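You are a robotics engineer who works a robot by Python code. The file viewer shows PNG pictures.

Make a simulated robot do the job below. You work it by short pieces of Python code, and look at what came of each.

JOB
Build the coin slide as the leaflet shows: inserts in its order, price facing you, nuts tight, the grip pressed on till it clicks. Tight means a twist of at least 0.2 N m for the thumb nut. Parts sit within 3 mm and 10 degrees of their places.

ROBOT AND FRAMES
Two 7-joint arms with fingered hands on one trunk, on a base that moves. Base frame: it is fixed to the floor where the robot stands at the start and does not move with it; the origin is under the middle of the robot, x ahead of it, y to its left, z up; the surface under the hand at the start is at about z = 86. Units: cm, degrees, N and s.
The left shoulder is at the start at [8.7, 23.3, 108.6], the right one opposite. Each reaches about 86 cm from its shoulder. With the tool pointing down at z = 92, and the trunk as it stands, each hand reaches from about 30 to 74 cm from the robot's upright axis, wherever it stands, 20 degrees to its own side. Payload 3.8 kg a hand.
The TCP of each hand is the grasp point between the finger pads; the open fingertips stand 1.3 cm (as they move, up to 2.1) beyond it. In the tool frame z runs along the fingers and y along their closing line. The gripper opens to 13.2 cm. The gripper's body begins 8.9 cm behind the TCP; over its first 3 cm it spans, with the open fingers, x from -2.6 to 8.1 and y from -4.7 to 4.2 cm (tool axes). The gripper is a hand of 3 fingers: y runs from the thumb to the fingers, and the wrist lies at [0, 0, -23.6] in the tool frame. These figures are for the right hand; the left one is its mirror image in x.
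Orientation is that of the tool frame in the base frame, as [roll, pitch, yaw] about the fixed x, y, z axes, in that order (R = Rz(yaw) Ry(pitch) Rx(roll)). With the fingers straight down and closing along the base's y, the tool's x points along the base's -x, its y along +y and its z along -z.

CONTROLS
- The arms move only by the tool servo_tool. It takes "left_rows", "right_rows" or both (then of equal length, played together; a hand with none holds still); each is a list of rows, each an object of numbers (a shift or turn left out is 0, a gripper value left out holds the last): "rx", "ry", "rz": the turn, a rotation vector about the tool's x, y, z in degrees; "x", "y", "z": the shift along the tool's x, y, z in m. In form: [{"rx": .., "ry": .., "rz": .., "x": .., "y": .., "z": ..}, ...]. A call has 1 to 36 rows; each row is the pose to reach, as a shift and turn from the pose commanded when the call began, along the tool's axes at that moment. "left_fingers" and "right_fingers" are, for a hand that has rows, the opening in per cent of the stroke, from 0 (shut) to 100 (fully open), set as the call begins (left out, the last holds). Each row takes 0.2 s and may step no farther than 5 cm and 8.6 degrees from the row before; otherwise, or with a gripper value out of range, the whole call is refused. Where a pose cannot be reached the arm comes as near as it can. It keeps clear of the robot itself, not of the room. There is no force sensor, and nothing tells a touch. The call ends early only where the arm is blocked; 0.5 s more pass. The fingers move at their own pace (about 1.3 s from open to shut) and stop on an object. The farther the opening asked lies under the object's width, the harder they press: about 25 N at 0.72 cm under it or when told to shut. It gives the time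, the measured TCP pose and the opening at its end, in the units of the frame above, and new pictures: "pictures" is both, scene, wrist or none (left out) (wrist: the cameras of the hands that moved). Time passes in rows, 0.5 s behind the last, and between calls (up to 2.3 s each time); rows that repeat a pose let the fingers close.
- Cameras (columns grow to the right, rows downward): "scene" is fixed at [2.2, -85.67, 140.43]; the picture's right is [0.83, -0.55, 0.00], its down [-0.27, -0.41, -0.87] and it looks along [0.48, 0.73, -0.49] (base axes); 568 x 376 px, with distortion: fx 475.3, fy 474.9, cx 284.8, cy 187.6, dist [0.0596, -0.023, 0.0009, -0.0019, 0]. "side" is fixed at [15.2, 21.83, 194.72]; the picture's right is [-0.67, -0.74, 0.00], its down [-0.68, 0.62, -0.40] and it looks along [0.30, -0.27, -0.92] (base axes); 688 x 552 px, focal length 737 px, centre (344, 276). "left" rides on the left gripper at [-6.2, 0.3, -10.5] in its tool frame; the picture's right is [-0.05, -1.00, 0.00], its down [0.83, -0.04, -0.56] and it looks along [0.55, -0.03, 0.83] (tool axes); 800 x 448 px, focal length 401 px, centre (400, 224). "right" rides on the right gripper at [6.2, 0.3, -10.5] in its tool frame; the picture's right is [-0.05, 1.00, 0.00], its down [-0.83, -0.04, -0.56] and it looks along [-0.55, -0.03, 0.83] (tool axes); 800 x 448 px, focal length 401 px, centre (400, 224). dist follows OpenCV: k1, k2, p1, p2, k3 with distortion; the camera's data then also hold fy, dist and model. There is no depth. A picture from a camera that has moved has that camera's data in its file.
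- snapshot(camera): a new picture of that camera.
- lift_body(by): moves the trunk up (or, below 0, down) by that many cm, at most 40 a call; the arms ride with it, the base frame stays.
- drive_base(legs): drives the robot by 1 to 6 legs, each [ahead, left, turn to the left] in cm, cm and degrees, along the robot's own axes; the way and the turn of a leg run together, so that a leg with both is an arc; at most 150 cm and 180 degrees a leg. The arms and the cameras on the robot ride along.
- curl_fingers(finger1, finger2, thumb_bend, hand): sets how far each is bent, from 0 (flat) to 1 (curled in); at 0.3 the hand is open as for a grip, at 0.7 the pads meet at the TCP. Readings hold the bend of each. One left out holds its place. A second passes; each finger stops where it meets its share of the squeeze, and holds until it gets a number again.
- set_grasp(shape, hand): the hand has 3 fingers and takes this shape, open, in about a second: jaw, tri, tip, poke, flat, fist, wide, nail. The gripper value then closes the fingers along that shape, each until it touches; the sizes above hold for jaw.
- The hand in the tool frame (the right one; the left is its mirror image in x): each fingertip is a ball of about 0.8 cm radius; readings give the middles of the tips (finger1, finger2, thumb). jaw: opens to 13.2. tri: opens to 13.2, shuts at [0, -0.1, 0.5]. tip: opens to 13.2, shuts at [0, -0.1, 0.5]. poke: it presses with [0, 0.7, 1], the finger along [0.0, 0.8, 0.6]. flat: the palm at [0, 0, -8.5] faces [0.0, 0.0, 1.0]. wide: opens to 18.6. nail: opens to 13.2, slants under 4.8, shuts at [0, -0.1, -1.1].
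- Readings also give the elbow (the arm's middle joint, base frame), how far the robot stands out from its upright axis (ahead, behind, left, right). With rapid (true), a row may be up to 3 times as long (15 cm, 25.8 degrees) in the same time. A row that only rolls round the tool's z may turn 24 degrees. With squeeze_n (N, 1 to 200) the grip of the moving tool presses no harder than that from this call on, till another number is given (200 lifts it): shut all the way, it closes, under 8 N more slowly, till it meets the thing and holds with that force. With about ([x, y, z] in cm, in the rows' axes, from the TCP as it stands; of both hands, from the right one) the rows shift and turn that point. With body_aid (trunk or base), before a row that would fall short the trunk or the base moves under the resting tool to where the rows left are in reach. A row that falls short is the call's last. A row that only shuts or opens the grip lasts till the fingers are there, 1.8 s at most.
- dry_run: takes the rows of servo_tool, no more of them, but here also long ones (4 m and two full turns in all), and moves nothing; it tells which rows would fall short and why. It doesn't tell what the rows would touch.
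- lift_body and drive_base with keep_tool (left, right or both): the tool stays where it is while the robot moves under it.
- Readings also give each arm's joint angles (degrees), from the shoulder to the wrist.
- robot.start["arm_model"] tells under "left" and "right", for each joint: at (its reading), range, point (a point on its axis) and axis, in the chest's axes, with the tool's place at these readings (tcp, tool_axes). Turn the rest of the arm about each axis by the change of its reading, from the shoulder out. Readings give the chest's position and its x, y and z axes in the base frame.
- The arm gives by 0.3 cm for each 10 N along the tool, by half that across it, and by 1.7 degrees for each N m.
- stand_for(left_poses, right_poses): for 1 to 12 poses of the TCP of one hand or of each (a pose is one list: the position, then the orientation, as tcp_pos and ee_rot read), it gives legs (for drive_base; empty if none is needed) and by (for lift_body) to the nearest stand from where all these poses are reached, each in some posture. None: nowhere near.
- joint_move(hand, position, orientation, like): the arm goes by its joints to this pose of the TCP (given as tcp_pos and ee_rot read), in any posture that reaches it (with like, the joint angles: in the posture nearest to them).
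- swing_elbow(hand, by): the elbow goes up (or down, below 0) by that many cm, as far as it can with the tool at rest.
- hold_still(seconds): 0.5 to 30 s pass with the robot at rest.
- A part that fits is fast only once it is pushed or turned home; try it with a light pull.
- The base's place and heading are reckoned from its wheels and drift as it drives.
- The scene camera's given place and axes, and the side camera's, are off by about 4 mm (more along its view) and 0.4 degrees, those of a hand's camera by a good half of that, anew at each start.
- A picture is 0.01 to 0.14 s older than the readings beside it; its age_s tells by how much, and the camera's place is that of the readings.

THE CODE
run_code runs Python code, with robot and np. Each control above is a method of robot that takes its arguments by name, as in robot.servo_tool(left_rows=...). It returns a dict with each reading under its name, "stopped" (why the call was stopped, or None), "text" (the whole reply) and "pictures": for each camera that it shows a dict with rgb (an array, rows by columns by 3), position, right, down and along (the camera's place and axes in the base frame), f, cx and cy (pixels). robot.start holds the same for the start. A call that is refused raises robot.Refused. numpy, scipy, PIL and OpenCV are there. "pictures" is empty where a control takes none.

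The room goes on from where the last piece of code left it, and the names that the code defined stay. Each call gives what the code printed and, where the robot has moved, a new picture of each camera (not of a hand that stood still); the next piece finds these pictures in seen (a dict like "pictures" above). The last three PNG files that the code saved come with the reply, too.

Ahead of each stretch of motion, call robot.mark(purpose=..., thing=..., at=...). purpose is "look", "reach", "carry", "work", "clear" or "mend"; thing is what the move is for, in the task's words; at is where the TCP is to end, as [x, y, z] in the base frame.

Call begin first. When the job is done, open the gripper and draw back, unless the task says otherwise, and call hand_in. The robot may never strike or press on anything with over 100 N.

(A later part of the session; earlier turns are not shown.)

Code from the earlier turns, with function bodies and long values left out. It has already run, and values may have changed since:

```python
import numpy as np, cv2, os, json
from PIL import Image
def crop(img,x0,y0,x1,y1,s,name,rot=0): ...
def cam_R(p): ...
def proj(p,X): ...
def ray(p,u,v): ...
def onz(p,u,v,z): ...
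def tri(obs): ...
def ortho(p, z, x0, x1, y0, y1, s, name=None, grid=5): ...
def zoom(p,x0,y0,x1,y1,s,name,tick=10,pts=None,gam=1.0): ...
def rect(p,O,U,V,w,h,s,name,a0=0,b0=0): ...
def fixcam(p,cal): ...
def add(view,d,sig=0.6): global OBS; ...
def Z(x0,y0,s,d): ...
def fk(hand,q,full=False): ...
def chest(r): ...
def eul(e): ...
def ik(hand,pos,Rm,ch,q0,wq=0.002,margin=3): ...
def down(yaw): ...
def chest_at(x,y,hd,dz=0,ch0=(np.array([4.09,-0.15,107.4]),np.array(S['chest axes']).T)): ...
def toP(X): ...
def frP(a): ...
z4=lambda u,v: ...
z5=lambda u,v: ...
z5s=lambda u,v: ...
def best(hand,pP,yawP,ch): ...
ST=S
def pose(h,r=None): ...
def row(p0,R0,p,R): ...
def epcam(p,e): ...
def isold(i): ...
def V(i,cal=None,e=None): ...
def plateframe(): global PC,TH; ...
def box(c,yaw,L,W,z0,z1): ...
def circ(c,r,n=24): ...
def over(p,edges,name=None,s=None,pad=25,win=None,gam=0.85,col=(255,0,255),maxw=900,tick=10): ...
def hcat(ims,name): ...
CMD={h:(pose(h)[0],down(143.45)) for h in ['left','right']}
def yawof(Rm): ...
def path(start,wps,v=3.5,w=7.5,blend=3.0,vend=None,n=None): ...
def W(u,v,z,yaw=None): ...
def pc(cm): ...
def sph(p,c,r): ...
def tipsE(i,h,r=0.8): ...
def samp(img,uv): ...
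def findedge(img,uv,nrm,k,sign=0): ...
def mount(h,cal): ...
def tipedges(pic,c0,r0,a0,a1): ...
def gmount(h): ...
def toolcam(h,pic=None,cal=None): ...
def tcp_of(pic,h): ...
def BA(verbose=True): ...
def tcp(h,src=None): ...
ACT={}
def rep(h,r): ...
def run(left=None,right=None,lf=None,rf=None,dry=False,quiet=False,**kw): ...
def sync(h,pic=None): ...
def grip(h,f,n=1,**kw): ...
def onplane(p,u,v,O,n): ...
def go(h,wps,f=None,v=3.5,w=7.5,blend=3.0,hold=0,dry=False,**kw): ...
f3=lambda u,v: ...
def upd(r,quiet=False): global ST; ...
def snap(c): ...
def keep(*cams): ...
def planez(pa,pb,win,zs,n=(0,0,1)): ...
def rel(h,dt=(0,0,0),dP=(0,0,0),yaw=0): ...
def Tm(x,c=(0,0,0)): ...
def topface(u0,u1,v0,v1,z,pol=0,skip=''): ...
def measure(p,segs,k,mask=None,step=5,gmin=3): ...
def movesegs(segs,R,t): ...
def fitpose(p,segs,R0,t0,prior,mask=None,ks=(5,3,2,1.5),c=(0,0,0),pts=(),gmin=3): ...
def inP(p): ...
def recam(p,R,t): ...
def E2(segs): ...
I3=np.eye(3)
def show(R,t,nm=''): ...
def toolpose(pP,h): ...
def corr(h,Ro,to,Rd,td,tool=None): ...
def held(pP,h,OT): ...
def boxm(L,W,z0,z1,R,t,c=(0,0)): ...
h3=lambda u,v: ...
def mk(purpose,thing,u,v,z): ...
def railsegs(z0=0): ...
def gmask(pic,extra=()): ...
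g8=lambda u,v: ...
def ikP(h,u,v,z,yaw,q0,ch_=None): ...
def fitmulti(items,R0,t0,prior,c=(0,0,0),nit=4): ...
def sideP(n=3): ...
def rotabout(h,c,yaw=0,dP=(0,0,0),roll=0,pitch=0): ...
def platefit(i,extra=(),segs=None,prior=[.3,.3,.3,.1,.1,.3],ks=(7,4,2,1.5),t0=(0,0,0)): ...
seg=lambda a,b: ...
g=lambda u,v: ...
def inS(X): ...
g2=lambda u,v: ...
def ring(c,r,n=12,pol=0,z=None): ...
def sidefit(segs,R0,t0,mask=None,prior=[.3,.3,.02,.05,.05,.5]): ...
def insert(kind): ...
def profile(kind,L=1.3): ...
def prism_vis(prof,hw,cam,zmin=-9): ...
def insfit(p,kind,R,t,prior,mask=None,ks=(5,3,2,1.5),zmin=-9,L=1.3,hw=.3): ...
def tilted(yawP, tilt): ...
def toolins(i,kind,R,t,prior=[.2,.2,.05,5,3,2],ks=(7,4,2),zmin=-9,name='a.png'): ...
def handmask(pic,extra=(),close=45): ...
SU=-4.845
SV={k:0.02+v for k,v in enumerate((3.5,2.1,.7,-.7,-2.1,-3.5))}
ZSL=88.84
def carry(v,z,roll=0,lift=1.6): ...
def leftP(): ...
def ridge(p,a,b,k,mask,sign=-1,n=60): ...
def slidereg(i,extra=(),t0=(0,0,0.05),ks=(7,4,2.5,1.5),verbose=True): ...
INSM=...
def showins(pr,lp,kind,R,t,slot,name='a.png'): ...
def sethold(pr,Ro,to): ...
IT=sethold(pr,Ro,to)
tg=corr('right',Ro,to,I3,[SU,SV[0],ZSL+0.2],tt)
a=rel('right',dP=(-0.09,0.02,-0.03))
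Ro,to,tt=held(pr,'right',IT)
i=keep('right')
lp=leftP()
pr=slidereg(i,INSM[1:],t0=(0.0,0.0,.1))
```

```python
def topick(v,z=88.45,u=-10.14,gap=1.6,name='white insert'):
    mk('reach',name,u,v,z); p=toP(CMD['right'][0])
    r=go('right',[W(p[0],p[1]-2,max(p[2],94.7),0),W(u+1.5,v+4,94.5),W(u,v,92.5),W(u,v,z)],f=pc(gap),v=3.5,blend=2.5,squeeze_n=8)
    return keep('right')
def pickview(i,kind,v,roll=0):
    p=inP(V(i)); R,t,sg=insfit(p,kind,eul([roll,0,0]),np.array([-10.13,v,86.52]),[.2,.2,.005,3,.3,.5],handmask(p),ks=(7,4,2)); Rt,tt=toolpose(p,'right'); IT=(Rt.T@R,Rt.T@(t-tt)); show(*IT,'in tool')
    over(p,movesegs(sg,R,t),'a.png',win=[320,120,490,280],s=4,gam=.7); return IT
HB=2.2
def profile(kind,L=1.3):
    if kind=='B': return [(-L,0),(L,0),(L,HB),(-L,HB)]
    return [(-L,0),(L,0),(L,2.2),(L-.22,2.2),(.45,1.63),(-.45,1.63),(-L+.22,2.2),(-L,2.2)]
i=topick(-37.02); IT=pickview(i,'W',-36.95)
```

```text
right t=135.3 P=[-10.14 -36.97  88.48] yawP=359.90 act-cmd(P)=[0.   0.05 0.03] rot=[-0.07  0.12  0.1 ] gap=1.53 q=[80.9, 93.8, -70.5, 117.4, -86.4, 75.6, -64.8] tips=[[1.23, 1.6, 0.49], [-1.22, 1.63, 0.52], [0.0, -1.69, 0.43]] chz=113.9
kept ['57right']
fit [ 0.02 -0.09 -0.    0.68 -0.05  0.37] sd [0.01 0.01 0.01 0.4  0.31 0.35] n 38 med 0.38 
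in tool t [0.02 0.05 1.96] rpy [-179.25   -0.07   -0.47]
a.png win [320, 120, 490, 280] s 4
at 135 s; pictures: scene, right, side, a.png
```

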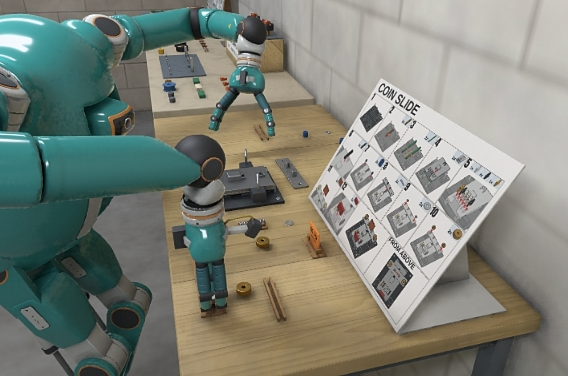

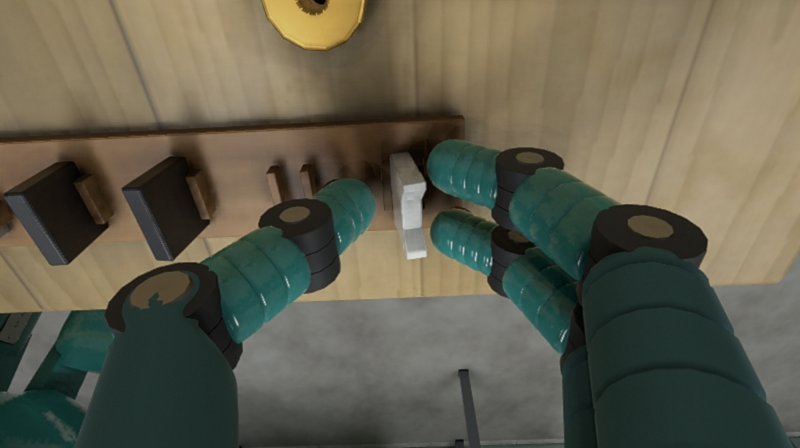

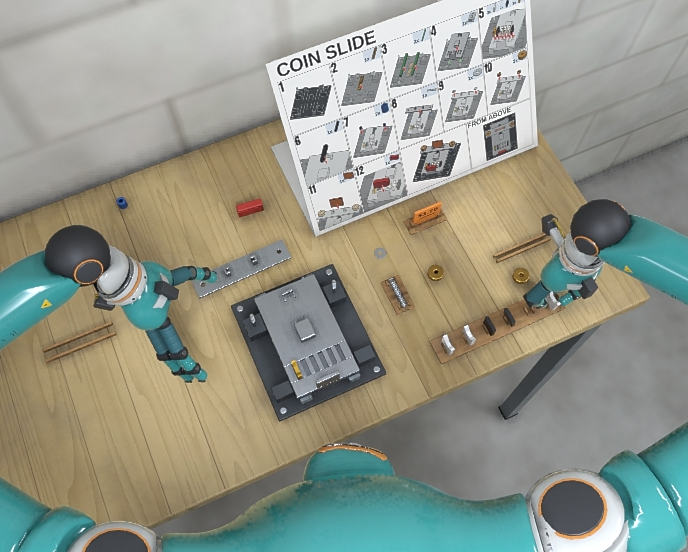

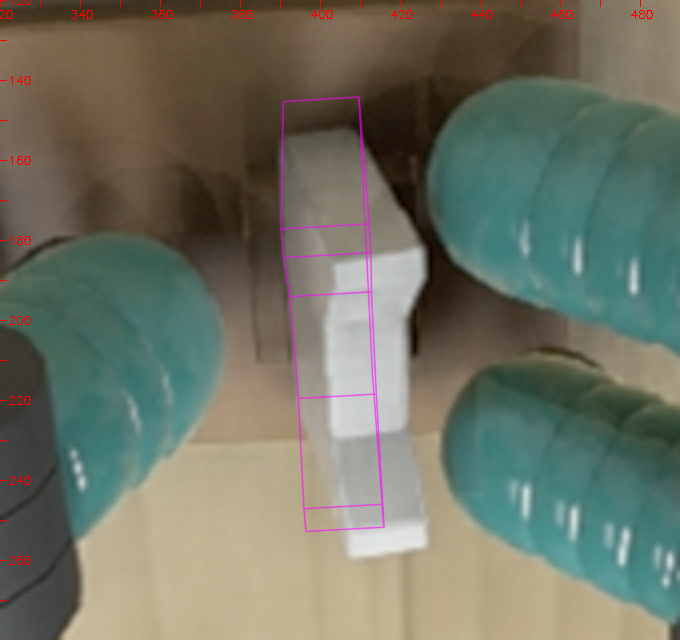

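```python
import inspect
pr=snap('right'); Image.fromarray(pr['rgb']).save('b.png')
zoom(pr,310,110,500,290,5,'a.png',gam=.8)
print(INSM); print(CMD['right'], ACT['right'] if isinstance(ACT,dict) else ACT)
```

```text
[[(385, 143), (412, 143), (424, 256), (394, 256)], [(470, 150), (720, 200), (800, 448), (470, 448)], [(130, 255), (290, 195), (370, 200), (370, 300), (200, 448), (130, 448)]]
(array([ 24.3 , -30.91,  88.45]), array([[ 0.95, -0.32, -0.  ],
       [-0.32, -0.95, -0.  ],
       [ 0.  ,  0.  , -1.  ]])) (array([ 24.32, -30.86,  88.48]), array([[ 0.95, -0.32,  0.  ],
       [-0.32, -0.95, -0.  ],
       [ 0.  ,  0.  , -1.  ]]))
at 135 s; pictures: b.png, a.png
```

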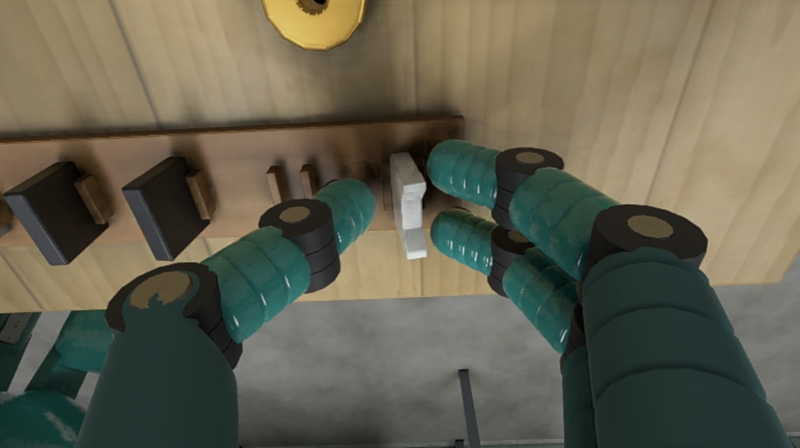

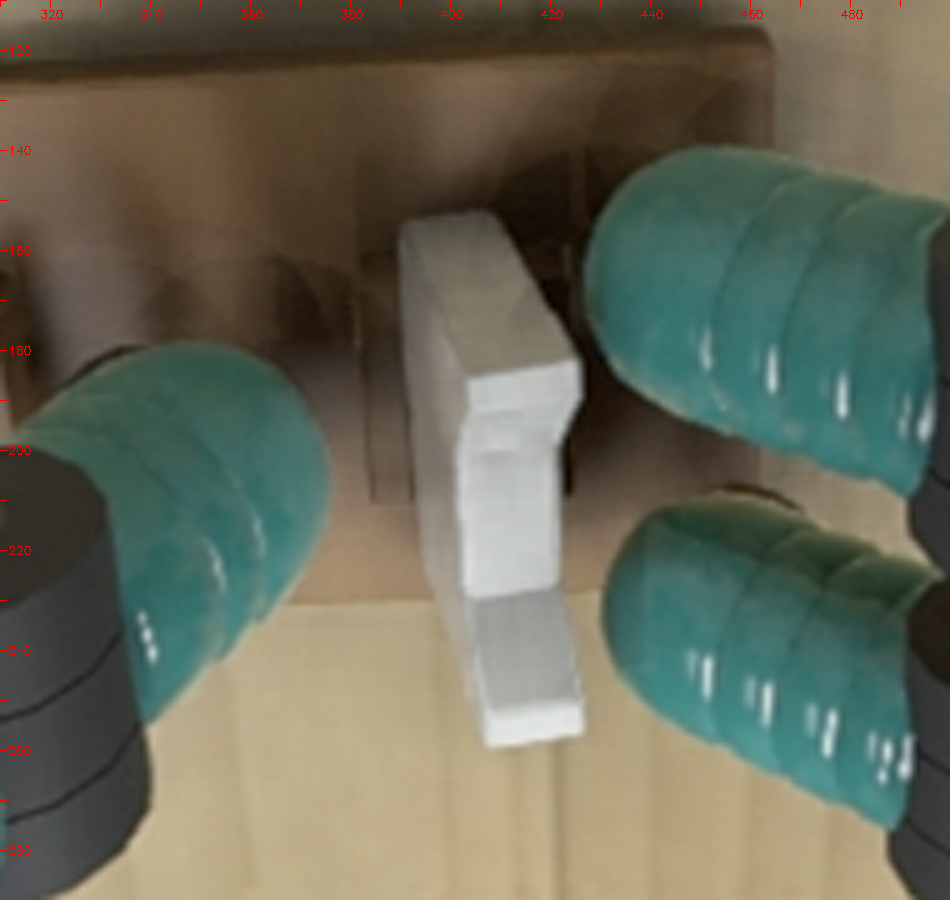

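```python
i=keep('right'); p=inP(V(i))
pts=[((1.3,.3,2.2),403.5,185.5),((1.3,-.3,2.2),425.7,182),((-1.3,.3,2.2),407,259.3),((-1.3,-.3,2.2),426.7,256.5),((1.3,.3,0),390,154),((1.3,-.3,0),408.3,152)]
R,t,e=fitpose(p,[],eul([10,0,0]),np.array([-10.3,-36.95,86.55]),[.4,.4,.03,8,1,3],pts=pts,ks=(2,))
show(R,t); Rt,tt=toolpose(p,'right'); show(Rt.T@R,Rt.T@(t-tt),'in tool'); show(Rt,tt,'tool')
over(p,movesegs(prism_vis(profile('W'),.3,R.T@(p['position']-t)),R,t),'a.png',win=[320,120,490,280],s=5,gam=.7)
print(ST.get('right_fingertips') or [k for k in ST])
```

```text
kept ['58right']
fit [-0.08 -0.01 -0.01  1.21  0.33 -0.39] sd [0.01 0.01 0.02 0.2  0.19 0.16] n 0 med 0.00 ptres [ 0.44 -0.33 -0.52  0.28  0.48  0.28 -0.42  0.04 -0.01  0.02  0.03 -0.27]
 t [-10.38 -36.96  86.53] rpy [11.21  0.39 -0.32]
in tool t [-0.25 -0.01  1.94] rpy [-168.72   -0.51    0.22]
tool t [-10.14 -36.97  88.48] rpy [179.93  -0.12  -0.1 ]
a.png win [320, 120, 490, 280] s 5
[[1.23, 1.6, 0.49], [-1.22, 1.63, 0.52], [0.0, -1.69, 0.43]]
at 135 s; pictures: a.png
```

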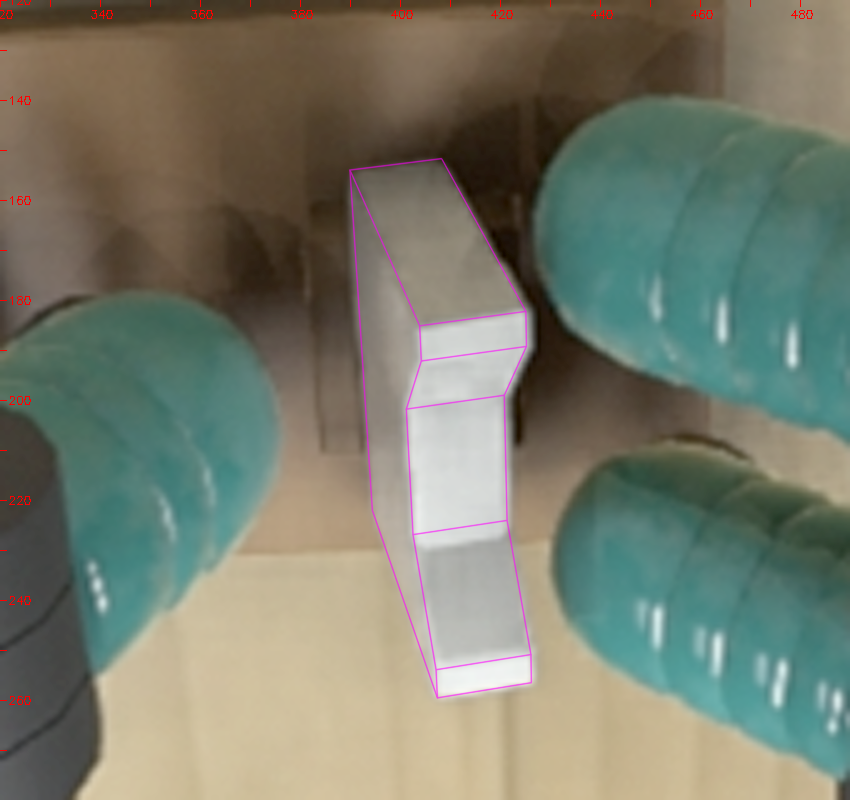

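```python
mk('reach','white insert',-10.39,-36.97,88.5)
run(right=[rel('right',dP=(-0.25,0,0.03))])
grip('right',0,n=1,squeeze_n=8)
i=keep('right'); 
print(ST['right_fingertips'])
IT=toolins(i,'W',eul([180,0,0]),np.array([0,0,1.95]))
```

```text
right t=135.8 P=[-10.42 -36.9   88.44] yawP=360.00 act-cmd(P)=[-0.03  0.12 -0.04] rot=[-0.11  0.18  0.  ] gap=1.53 q=[80.9, 94.2, -70.5, 117.9, -86.4, 75.6, -64.7] tips=[[1.23, 1.6, 0.49], [-1.22, 1.63, 0.52], [0.0, -1.69, 0.43]] chz=113.9
right t=136.9 P=[-10.4  -36.93  88.45] yawP=359.97 act-cmd(P)=[-0.01  0.09 -0.03] rot=[-0.12  0.17  0.03] gap=0.35 q=[80.9, 94.2, -70.5, 117.8, -86.4, 75.6, -64.7] tips=[[1.21, 1.03, 0.51], [-1.15, 0.98, 0.55], [-0.06, -1.06, 0.37]] chz=113.9
kept ['59right']
[[1.21, 1.03, 0.51], [-1.15, 0.98, 0.55], [-0.06, -1.06, 0.37]]
fit [-0.04 -0.05 -0.01 -0.1   0.49  0.73] sd [0.02 0.01 0.04 0.85 0.48 0.59] n 40 med 0.42 
in tool t [-0.05  0.05  1.96] rpy [179.9   -0.49  -0.73]
a.png win [330, 120, 480, 290] s 4
at 137 s; pictures: scene, right, side, a.png
```

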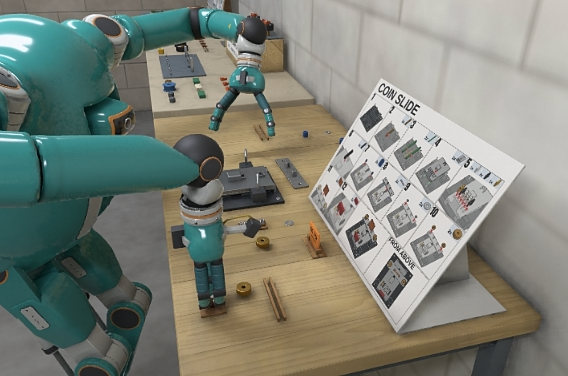

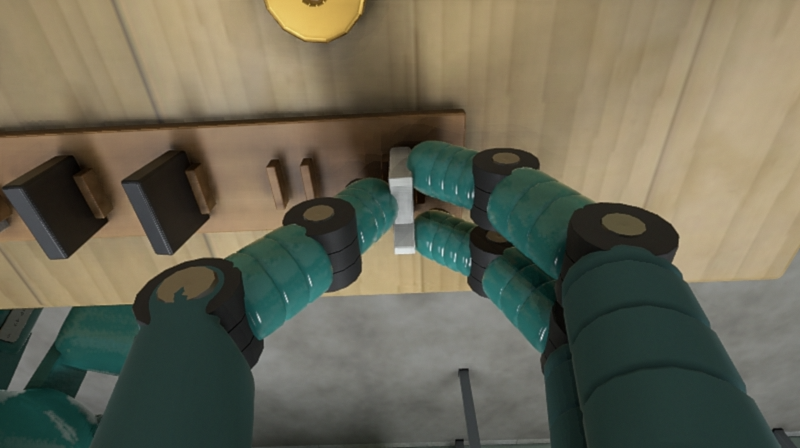

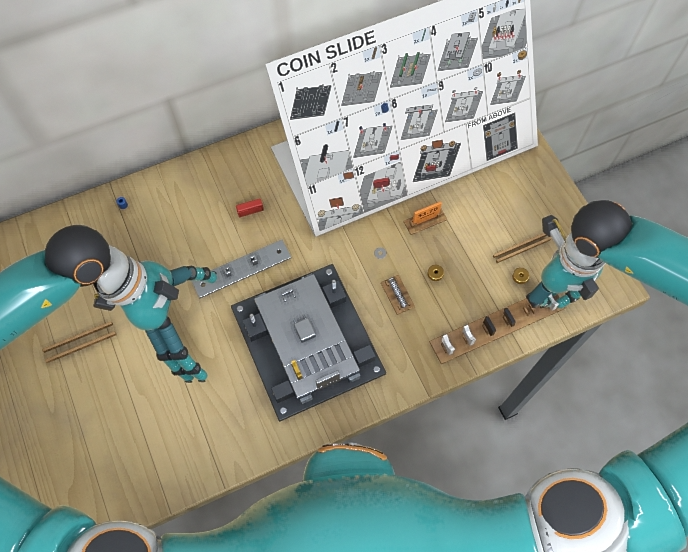

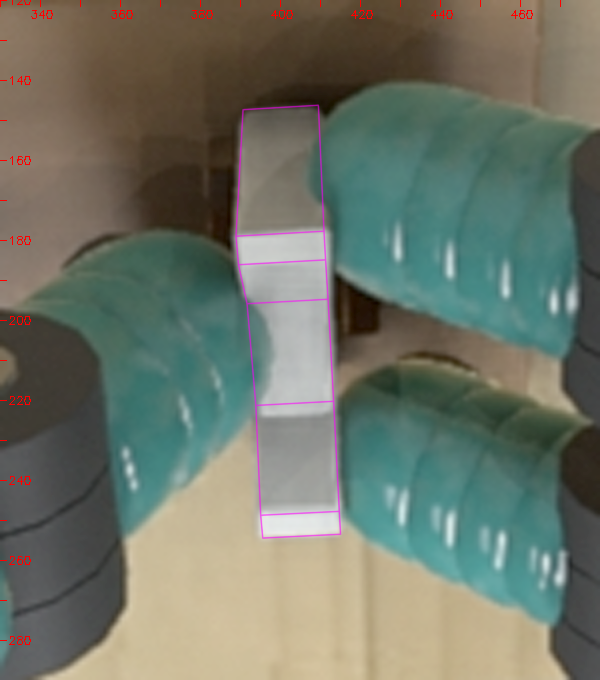

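```python
mk('carry','white insert',SU,SV[2],90.4)
carry(SV[2],91.3)
i=keep('right'); IT=toolins(i,'W',*IT,name=None)
pr=slidereg(i,INSM); lp=leftP()
Ro,to,tt=held(pr,'right',IT); showins(pr,lp,'W',Ro,to,2)
```

```text
right t=141.1 P=[-4.74  0.8  91.71] yawP=359.92 act-cmd(P)=[0.11 0.08 0.41] rot=[0.21 0.22 0.08] gap=0.32 q=[104.9, 35.2, -73.7, 115.7, -89.2, 88.9, -5.4] tips=[[1.21, 1.03, 0.51], [-1.15, 0.98, 0.55], [0.03, -1.0, 0.44]] chz=113.88
kept ['60right']
fit [ 0.01 -0.01 -0.02 -0.82  0.32 -0.14] sd [0.03 0.01 0.04 0.62 0.46 0.46] n 36 med 0.47 
in tool t [-0.05  0.08  1.98] rpy [179.08  -0.81  -0.59]
reg [ 0.08  0.    0.34  0.02  1.02 -0.1 ] n 159 med 0.26
tool t [-4.86  0.8  91.37] rpy [-179.81   -1.24    0.01]
part t [-4.87  0.73 89.39] rpy [-0.74 -0.43  0.6 ]
at 141 s; pictures: scene, right, side, a.png
```

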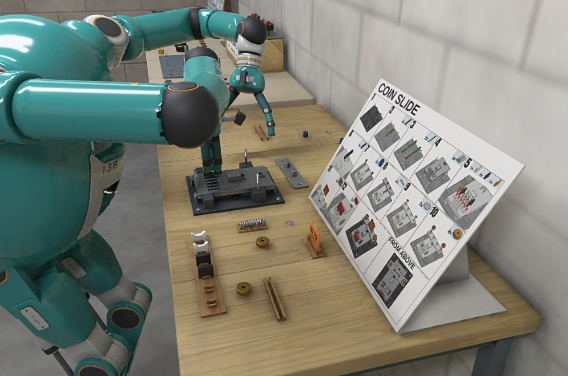

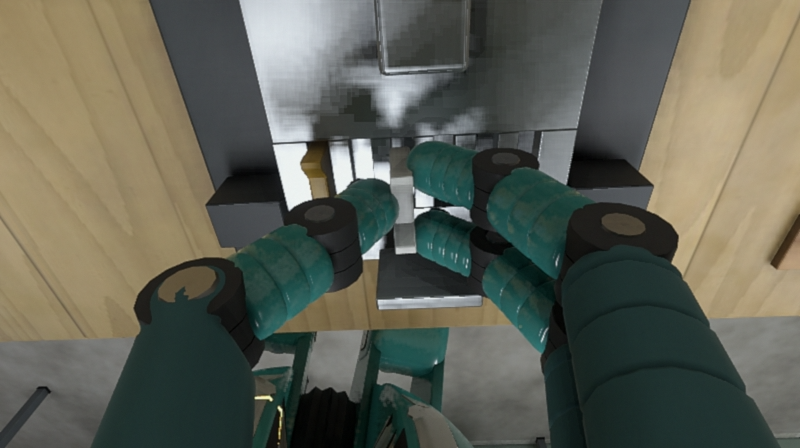

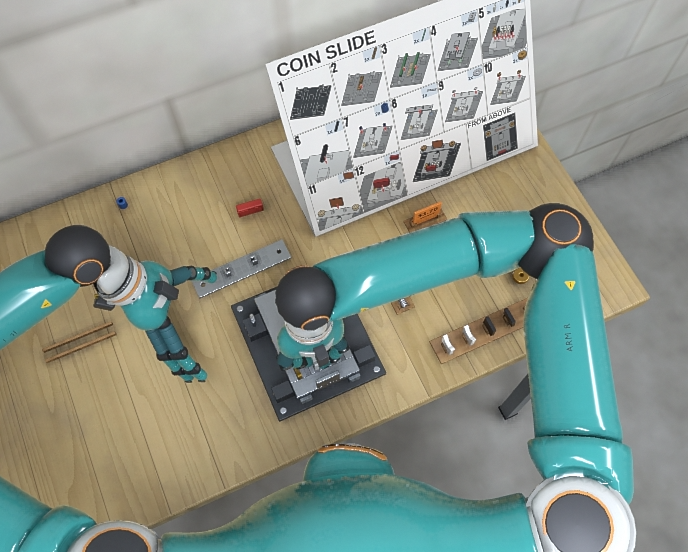

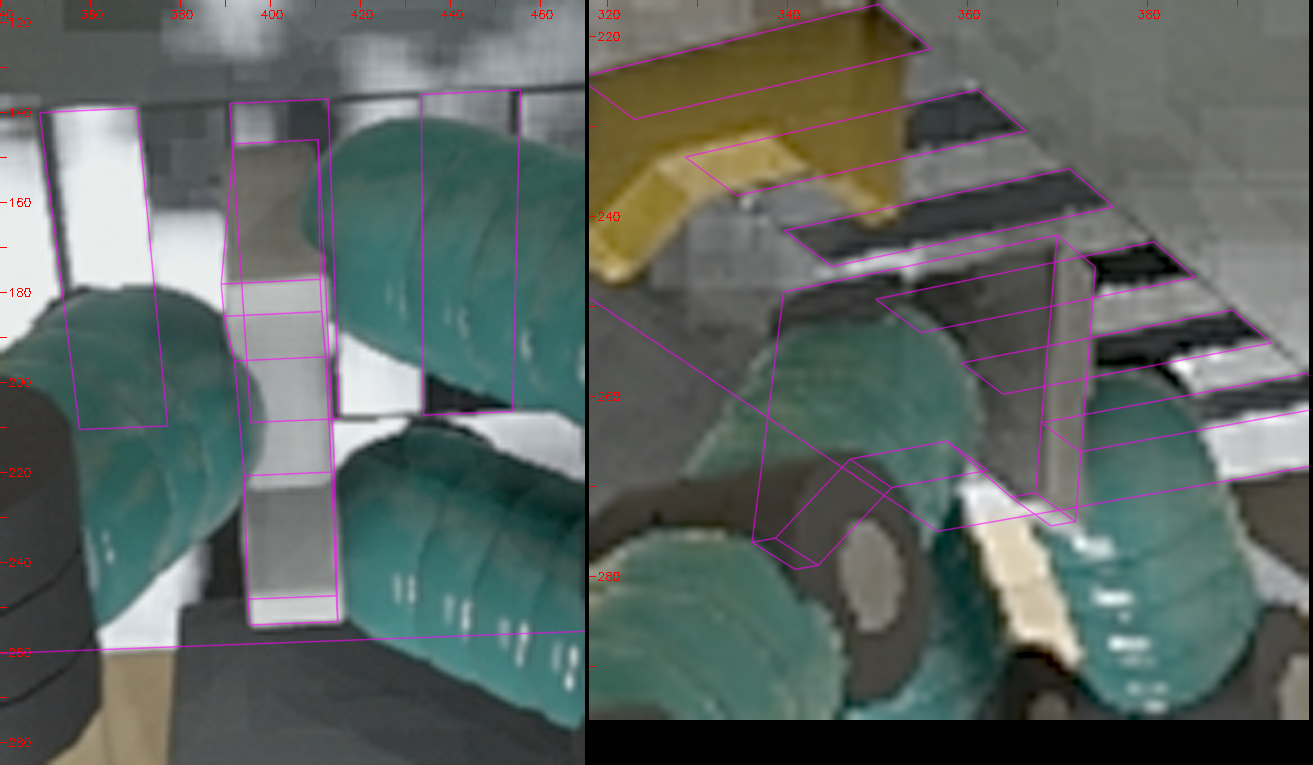

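```python
i=keep('right'); IT=toolins(i,'W',*IT,name=None)
show(*toolpose(inP(V(i)),'right'),'reported')
pr=slidereg(i,INSM); lp=leftP()
Ro,to,tt=held(pr,'right',IT); showins(pr,lp,'W',Ro,to,2)
print(toP(CMD['right'][0]))
```

```text
kept ['61right']
fit [-0.01 -0.02 -0.01 -1.86  0.09 -0.13] sd [0.02 0.01 0.04 0.69 0.47 0.58] n 35 med 0.44 
in tool t [-0.06  0.15  1.98] rpy [177.22  -0.89  -0.46]
reported t [-4.74  0.8  91.71] rpy [-179.79   -0.22   -0.08]
reg [ 0.08  0.    0.34  0.02  1.   -0.09] n 161 med 0.28
tool t [-4.86  0.8  91.37] rpy [-179.81   -1.22    0.01]
part t [-4.88  0.66 89.38] rpy [-2.6  -0.33  0.46]
[-4.85  0.72 91.3 ]
at 141 s; pictures: a.png
```

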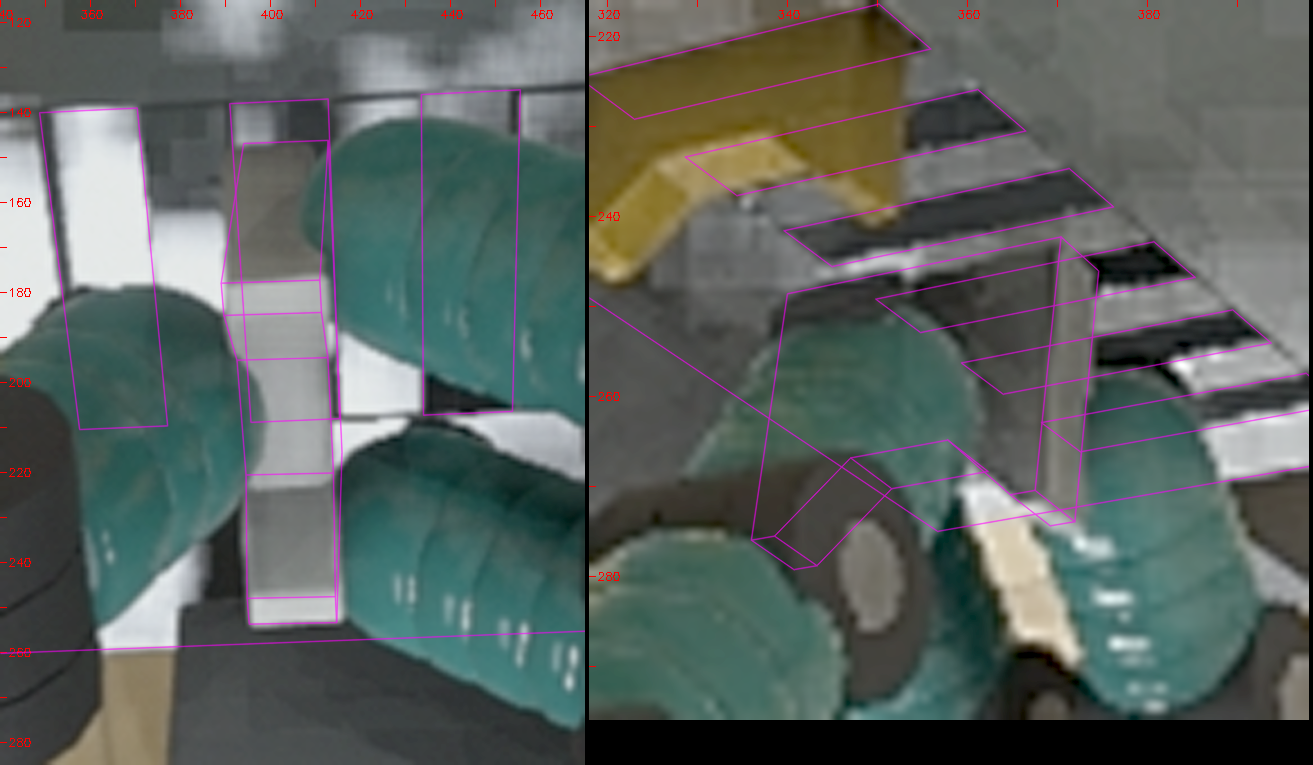

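```python
IT=(eul([179.9,-.8,-.6]),np.array([-.05,.05,1.98]))
run(right=[rel('right',dP=(0.02,-0.03,-0.42))])
i=keep('right'); show(*toolpose(inP(V(i)),'right'),'reported')
pr=slidereg(i,INSM); lp=leftP()
Ro,to,tt=held(pr,'right',IT); showins(pr,lp,'W',Ro,to,2)
```

```text
right t=141.6 P=[-4.88  0.72 91.02] yawP=359.95 act-cmd(P)=[-0.05  0.03  0.14] rot=[0.19 0.14 0.05] gap=0.32 q=[104.4, 35.2, -74.1, 115.8, -90.0, 88.6, -5.4] tips=[[1.21, 1.03, 0.51], [-1.15, 0.98, 0.55], [0.03, -1.0, 0.44]] chz=113.87
kept ['62right']
reported t [-4.88  0.72 91.02] rpy [-179.81   -0.14   -0.05]
reg [-0.08 -0.06  0.16  0.01  0.91 -0.08] n 128 med 0.29
tool t [-4.82  0.79 90.86] rpy [-179.81   -1.05    0.03]
part t [-4.84  0.74 88.88] rpy [ 0.08 -0.25  0.63]
at 142 s; pictures: scene, right, side, a.png
```

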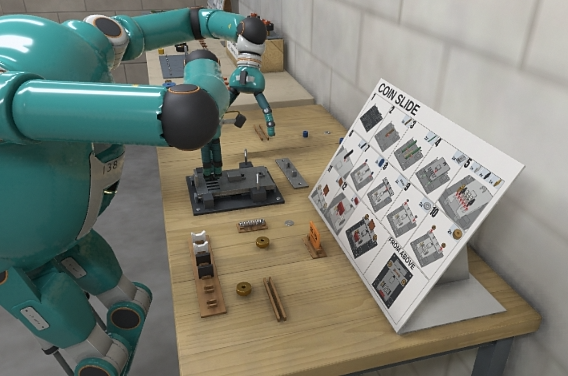

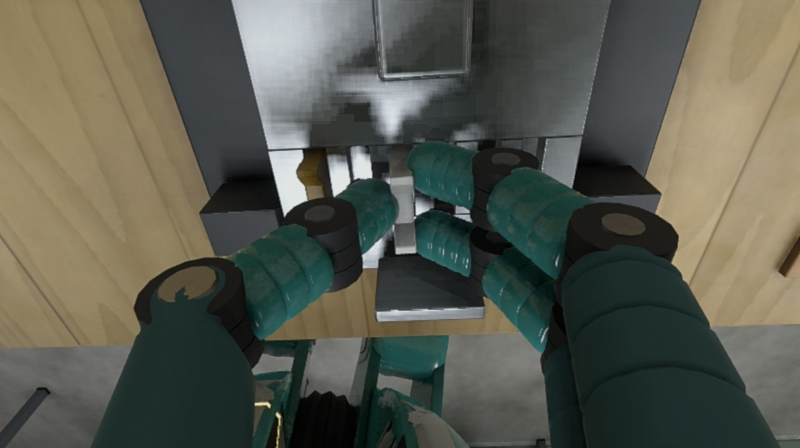

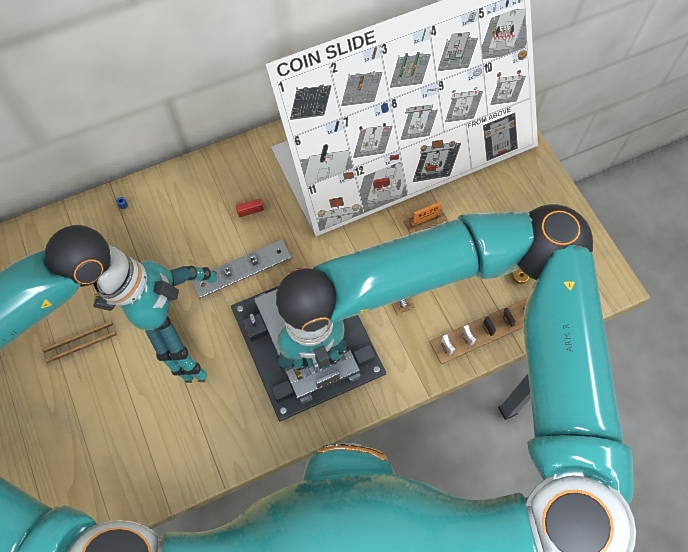

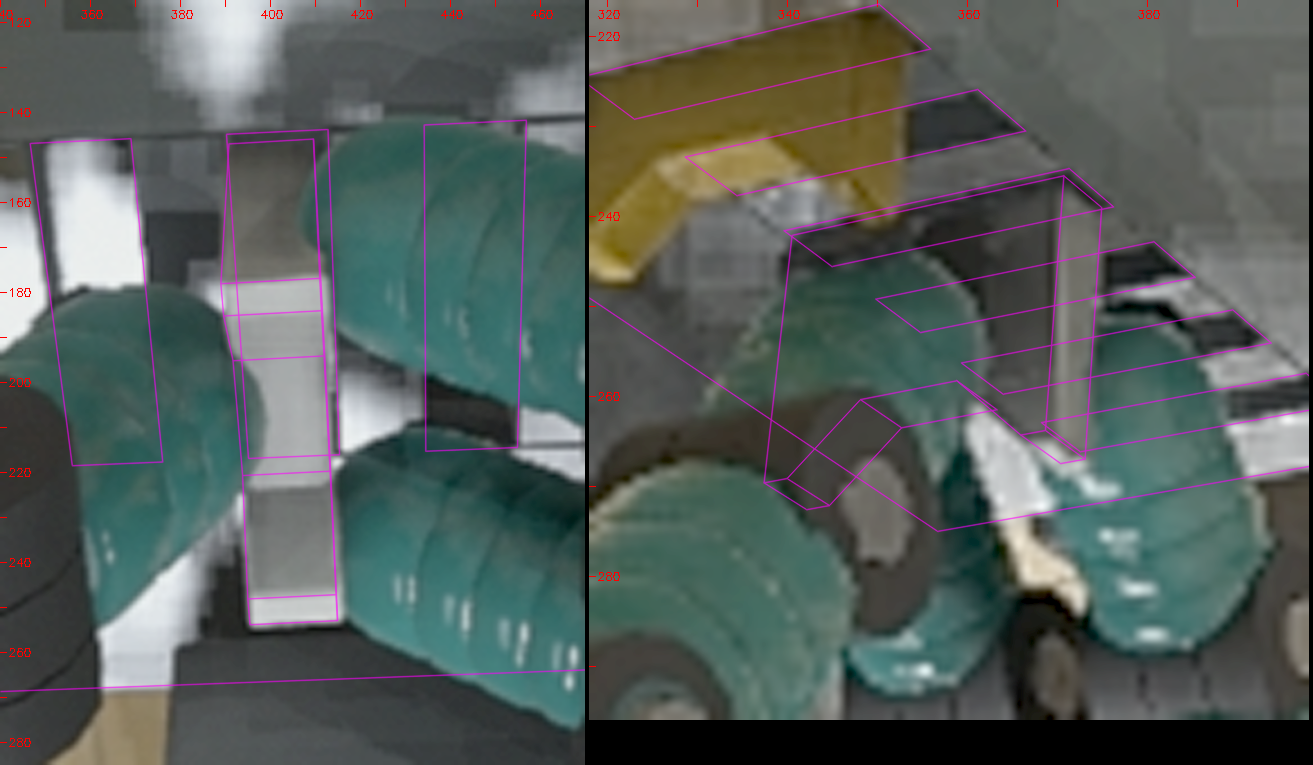

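```python
a=rel('right',dP=(0,-0.05,-0.1)); b=rel('right',dP=(0,-0.05,-0.32)); c=rel('right',dP=(0,-0.05,-0.55))
run(right=[a,b,c])
i=keep('right'); show(*toolpose(inP(V(i)),'right'),'reported')
pr=slidereg(i,INSM); lp=leftP()
Ro,to,tt=held(pr,'right',IT); showins(pr,lp,'W',Ro,to,2)
```

```text
right t=142.5 P=[-4.81  0.8  90.31] yawP=359.93 act-cmd(P)=[ 0.01  0.16 -0.02] rot=[0.21 0.16 0.07] gap=0.32 q=[103.8, 35.1, -74.6, 115.8, -90.7, 88.2, -5.5] tips=[[1.21, 1.03, 0.51], [-1.15, 0.98, 0.55], [0.03, -1.0, 0.44]] chz=113.88
kept ['63right']
reported t [-4.81  0.8  90.31] rpy [-179.78   -0.16   -0.07]
reg [ 0.    0.09  0.08 -0.01  0.84 -0.12] n 106 med 0.28
tool t [-4.83  0.71 90.23] rpy [-179.78   -1.      0.05]
part t [-4.85  0.67 88.25] rpy [ 0.11 -0.2   0.65]
at 142 s; pictures: scene, right, side, a.png
```

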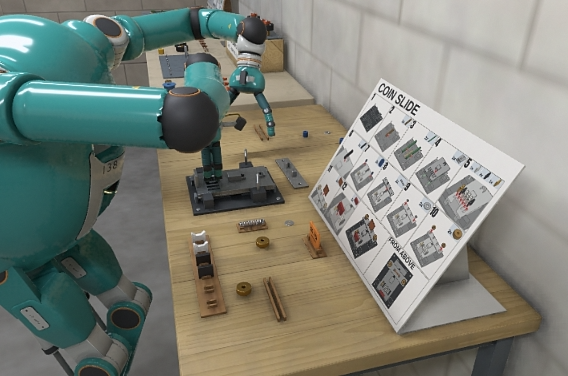

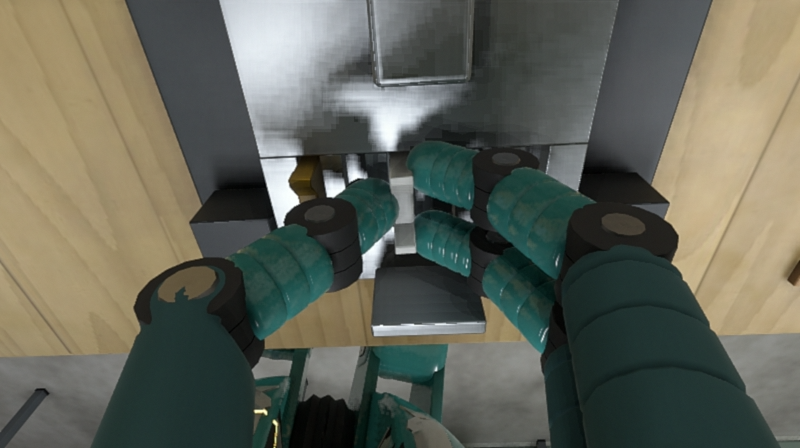

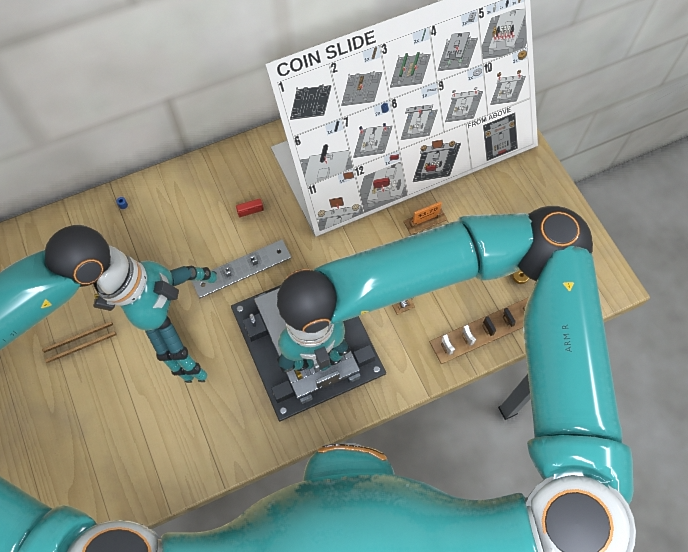

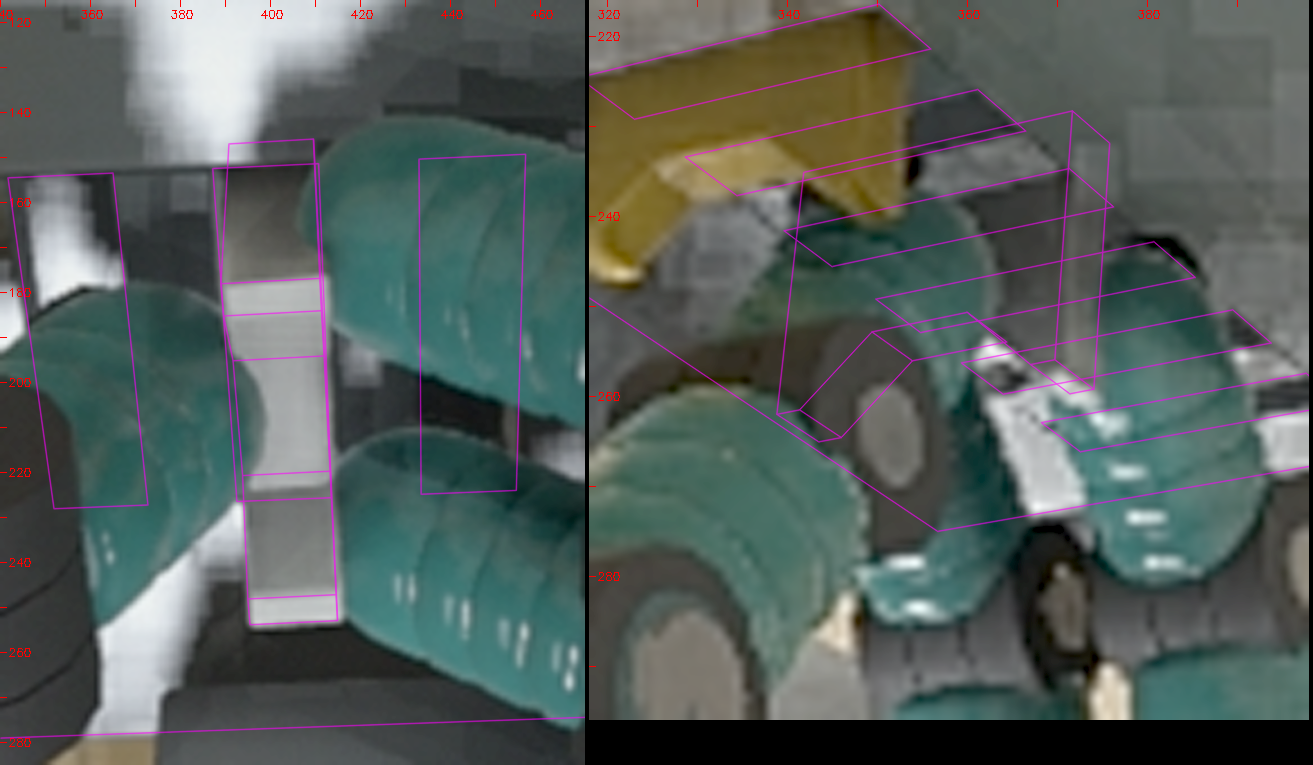

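```python
def release(gap,name,lift=1.8):
    p=toP(CMD['right'][0]); mk('clear',name,p[0],p[1],p[2]+lift)
    grip('right',pc(gap),n=1,pictures='none')
def tonext(v,z,name,gap=1.5,u=-10.14,lift=1.7,zend=None):
    p=toP(CMD['right'][0]); mk('reach',name,u,v,zend or z)
    x=path(CMD['right'],[(frP(p+[0,0,lift]),None)],v=0.9)
    st=x[-1]
    run(right=x[:-1],pictures='none')
    x=path(CMD['right'],[W(p[0],p[1]-0.5,94.5),W(u+1.5,v+4,94.3,0),W(u,v,92.8),W(u,v,z)],v=3.5,blend=2.5)
    run(right=x,rf=pc(gap),squeeze_n=8)
    return keep('right')
release(1.1,'white insert')
i=tonext(-18.7,90.5,'white insert',zend=88.5)
IT=pickview(i,'W',-18.7)
```

```text
right t=143.4 gap=0.96 q=[103.8, 35.1, -74.6, 115.8, -90.8, 88.2, -5.5] tips=[[1.2, 1.3, 0.49], [-1.28, 1.35, 0.48], [-0.05, -1.31, 0.41]] chz=113.87
right t=144.1 gap=1.04 q=[104.8, 35.4, -73.6, 115.8, -89.2, 89.0, -5.5] tips=[[1.2, 1.3, 0.49], [-1.28, 1.35, 0.48], [-0.01, -1.35, 0.41]] chz=113.88
right t=146.3 P=[ -9.95 -18.8   90.54] yawP=359.95 act-cmd(P)=[ 0.19 -0.1   0.04] rot=[0.26 0.25 0.05] gap=1.44 q=[92.8, 73.7, -70.1, 133.7, -88.5, 84.5, -27.0] tips=[[1.19, 1.53, 0.44], [-1.26, 1.42, 0.51], [-0.01, -1.54, 0.37]] chz=113.65
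kept ['64right']
fit [ 0.13 -0.05 -0.    0.44  0.04 -1.47] sd [0.02 0.01 0.01 0.62 0.3  0.5 ] n 36 med 0.51 
in tool t [-0.07 -0.04  4.02] rpy [-179.82   -0.28    1.42]
a.png win [320, 120, 490, 280] s 4
at 146 s; pictures: scene, right, side, a.png
```

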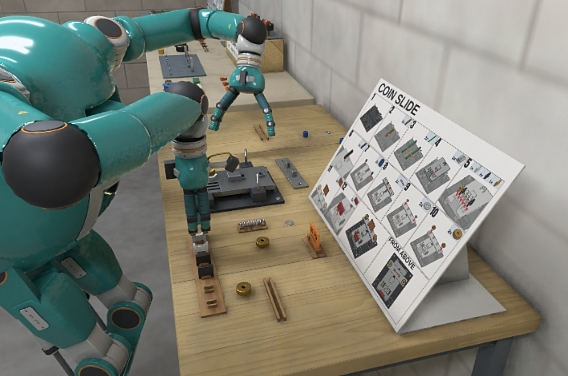

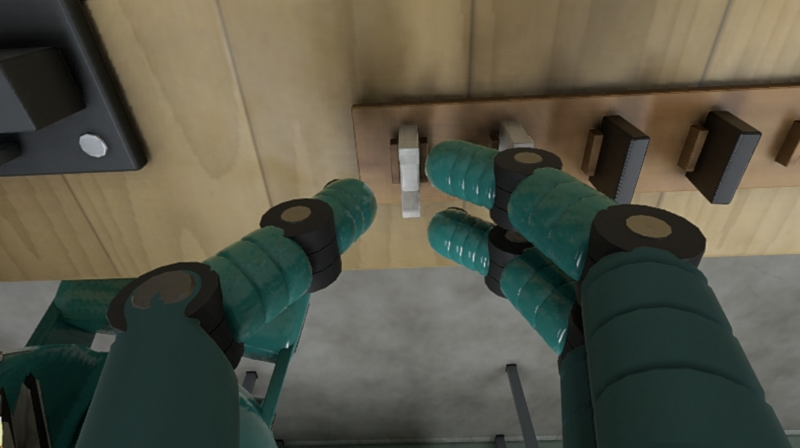

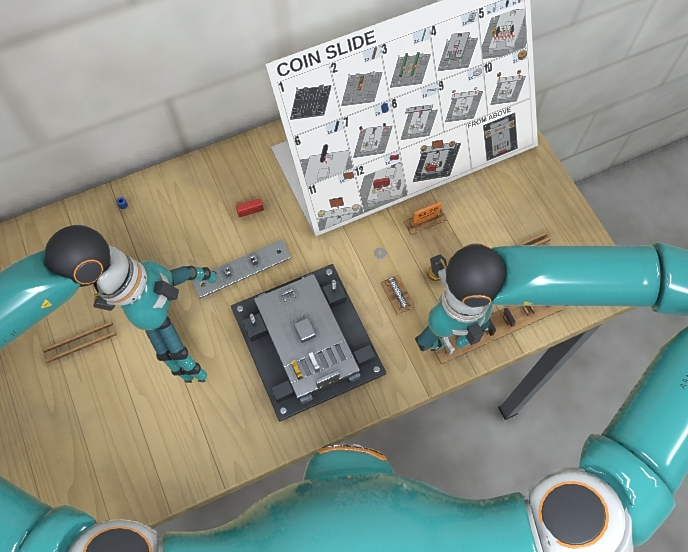

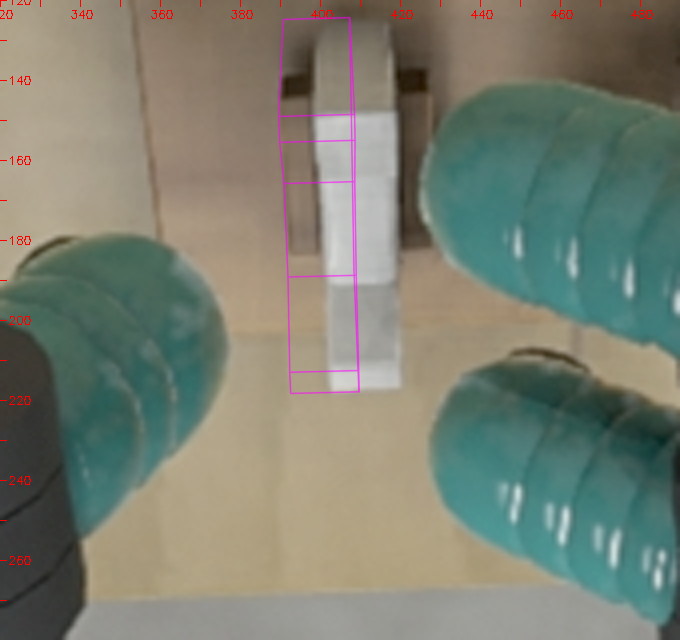

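```python
IT=pickview(i,'W',-19.05)
lp=leftP(); zoom(lp,300,200,420,300,7,'b.png',gam=.6)
```

```text
fit [ 0.12 -0.04 -0.   -0.92  0.02 -0.08] sd [0.01 0.01 0.01 0.89 0.29 0.43] n 45 med 0.64 
in tool t [-0.07  0.34  4.02] rpy [178.82  -0.26   0.03]
a.png win [320, 120, 490, 280] s 4
at 146 s; pictures: a.png, b.png
```

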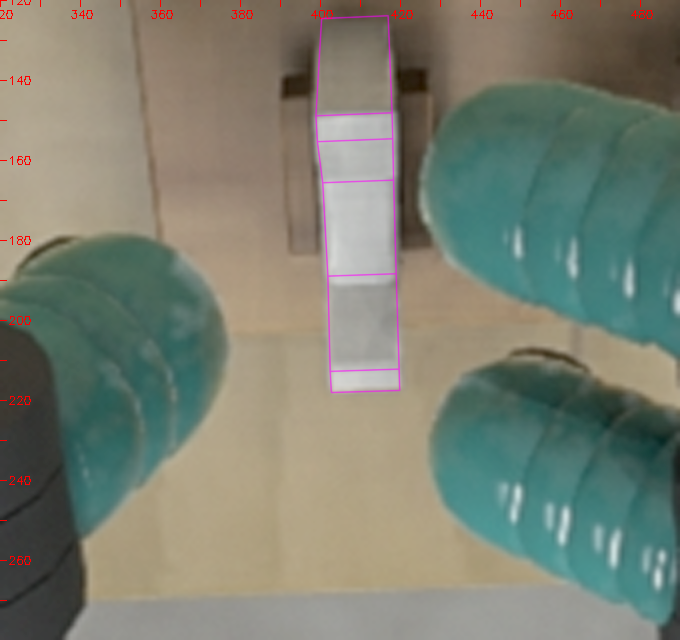

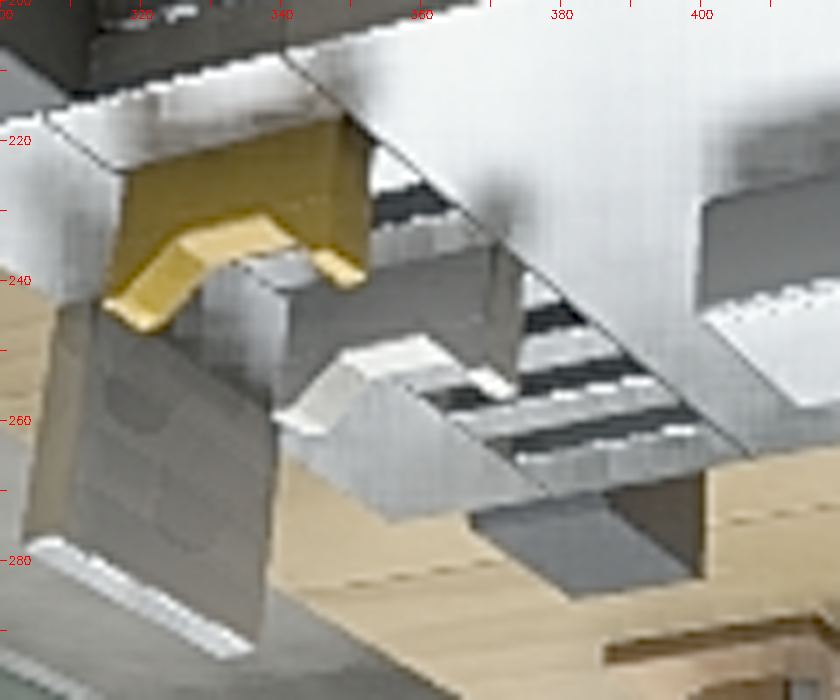

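```python
t=IT[1]; tgt=rel('right',dt=(t[0]+0.03,t[1]-0.02,t[2]-2.13))
run(right=path(CMD['right'],[(rel('right',dt=(t[0]+0.03,t[1]-0.02,0.6))[0],None),tgt],v=1.0,blend=.3))
i=keep('right'); IT=toolins(i,'W',eul([180,0,0]),np.array([0,0,2.13]),prior=[.2,.2,.05,2,1,1])
```

```text
right t=147.2 P=[-10.05 -18.98  88.51] yawP=359.99 act-cmd(P)=[ 0.13  0.04 -0.1 ] rot=[0.15 0.19 0.01] gap=1.44 q=[90.4, 73.3, -71.4, 133.5, -91.8, 83.2, -27.2] tips=[[1.19, 1.53, 0.44], [-1.26, 1.42, 0.51], [-0.01, -1.54, 0.37]] chz=113.65
kept ['65right']
fit [ 0.01 -0.03 -0.01 -0.73 -0.19  0.15] sd [0.03 0.01 0.05 0.95 0.63 0.54] n 59 med 0.56 
in tool t [0.02 0.04 2.14] rpy [179.27   0.19  -0.15]
a.png win [330, 120, 480, 290] s 4
at 147 s; pictures: scene, right, side, a.png
```

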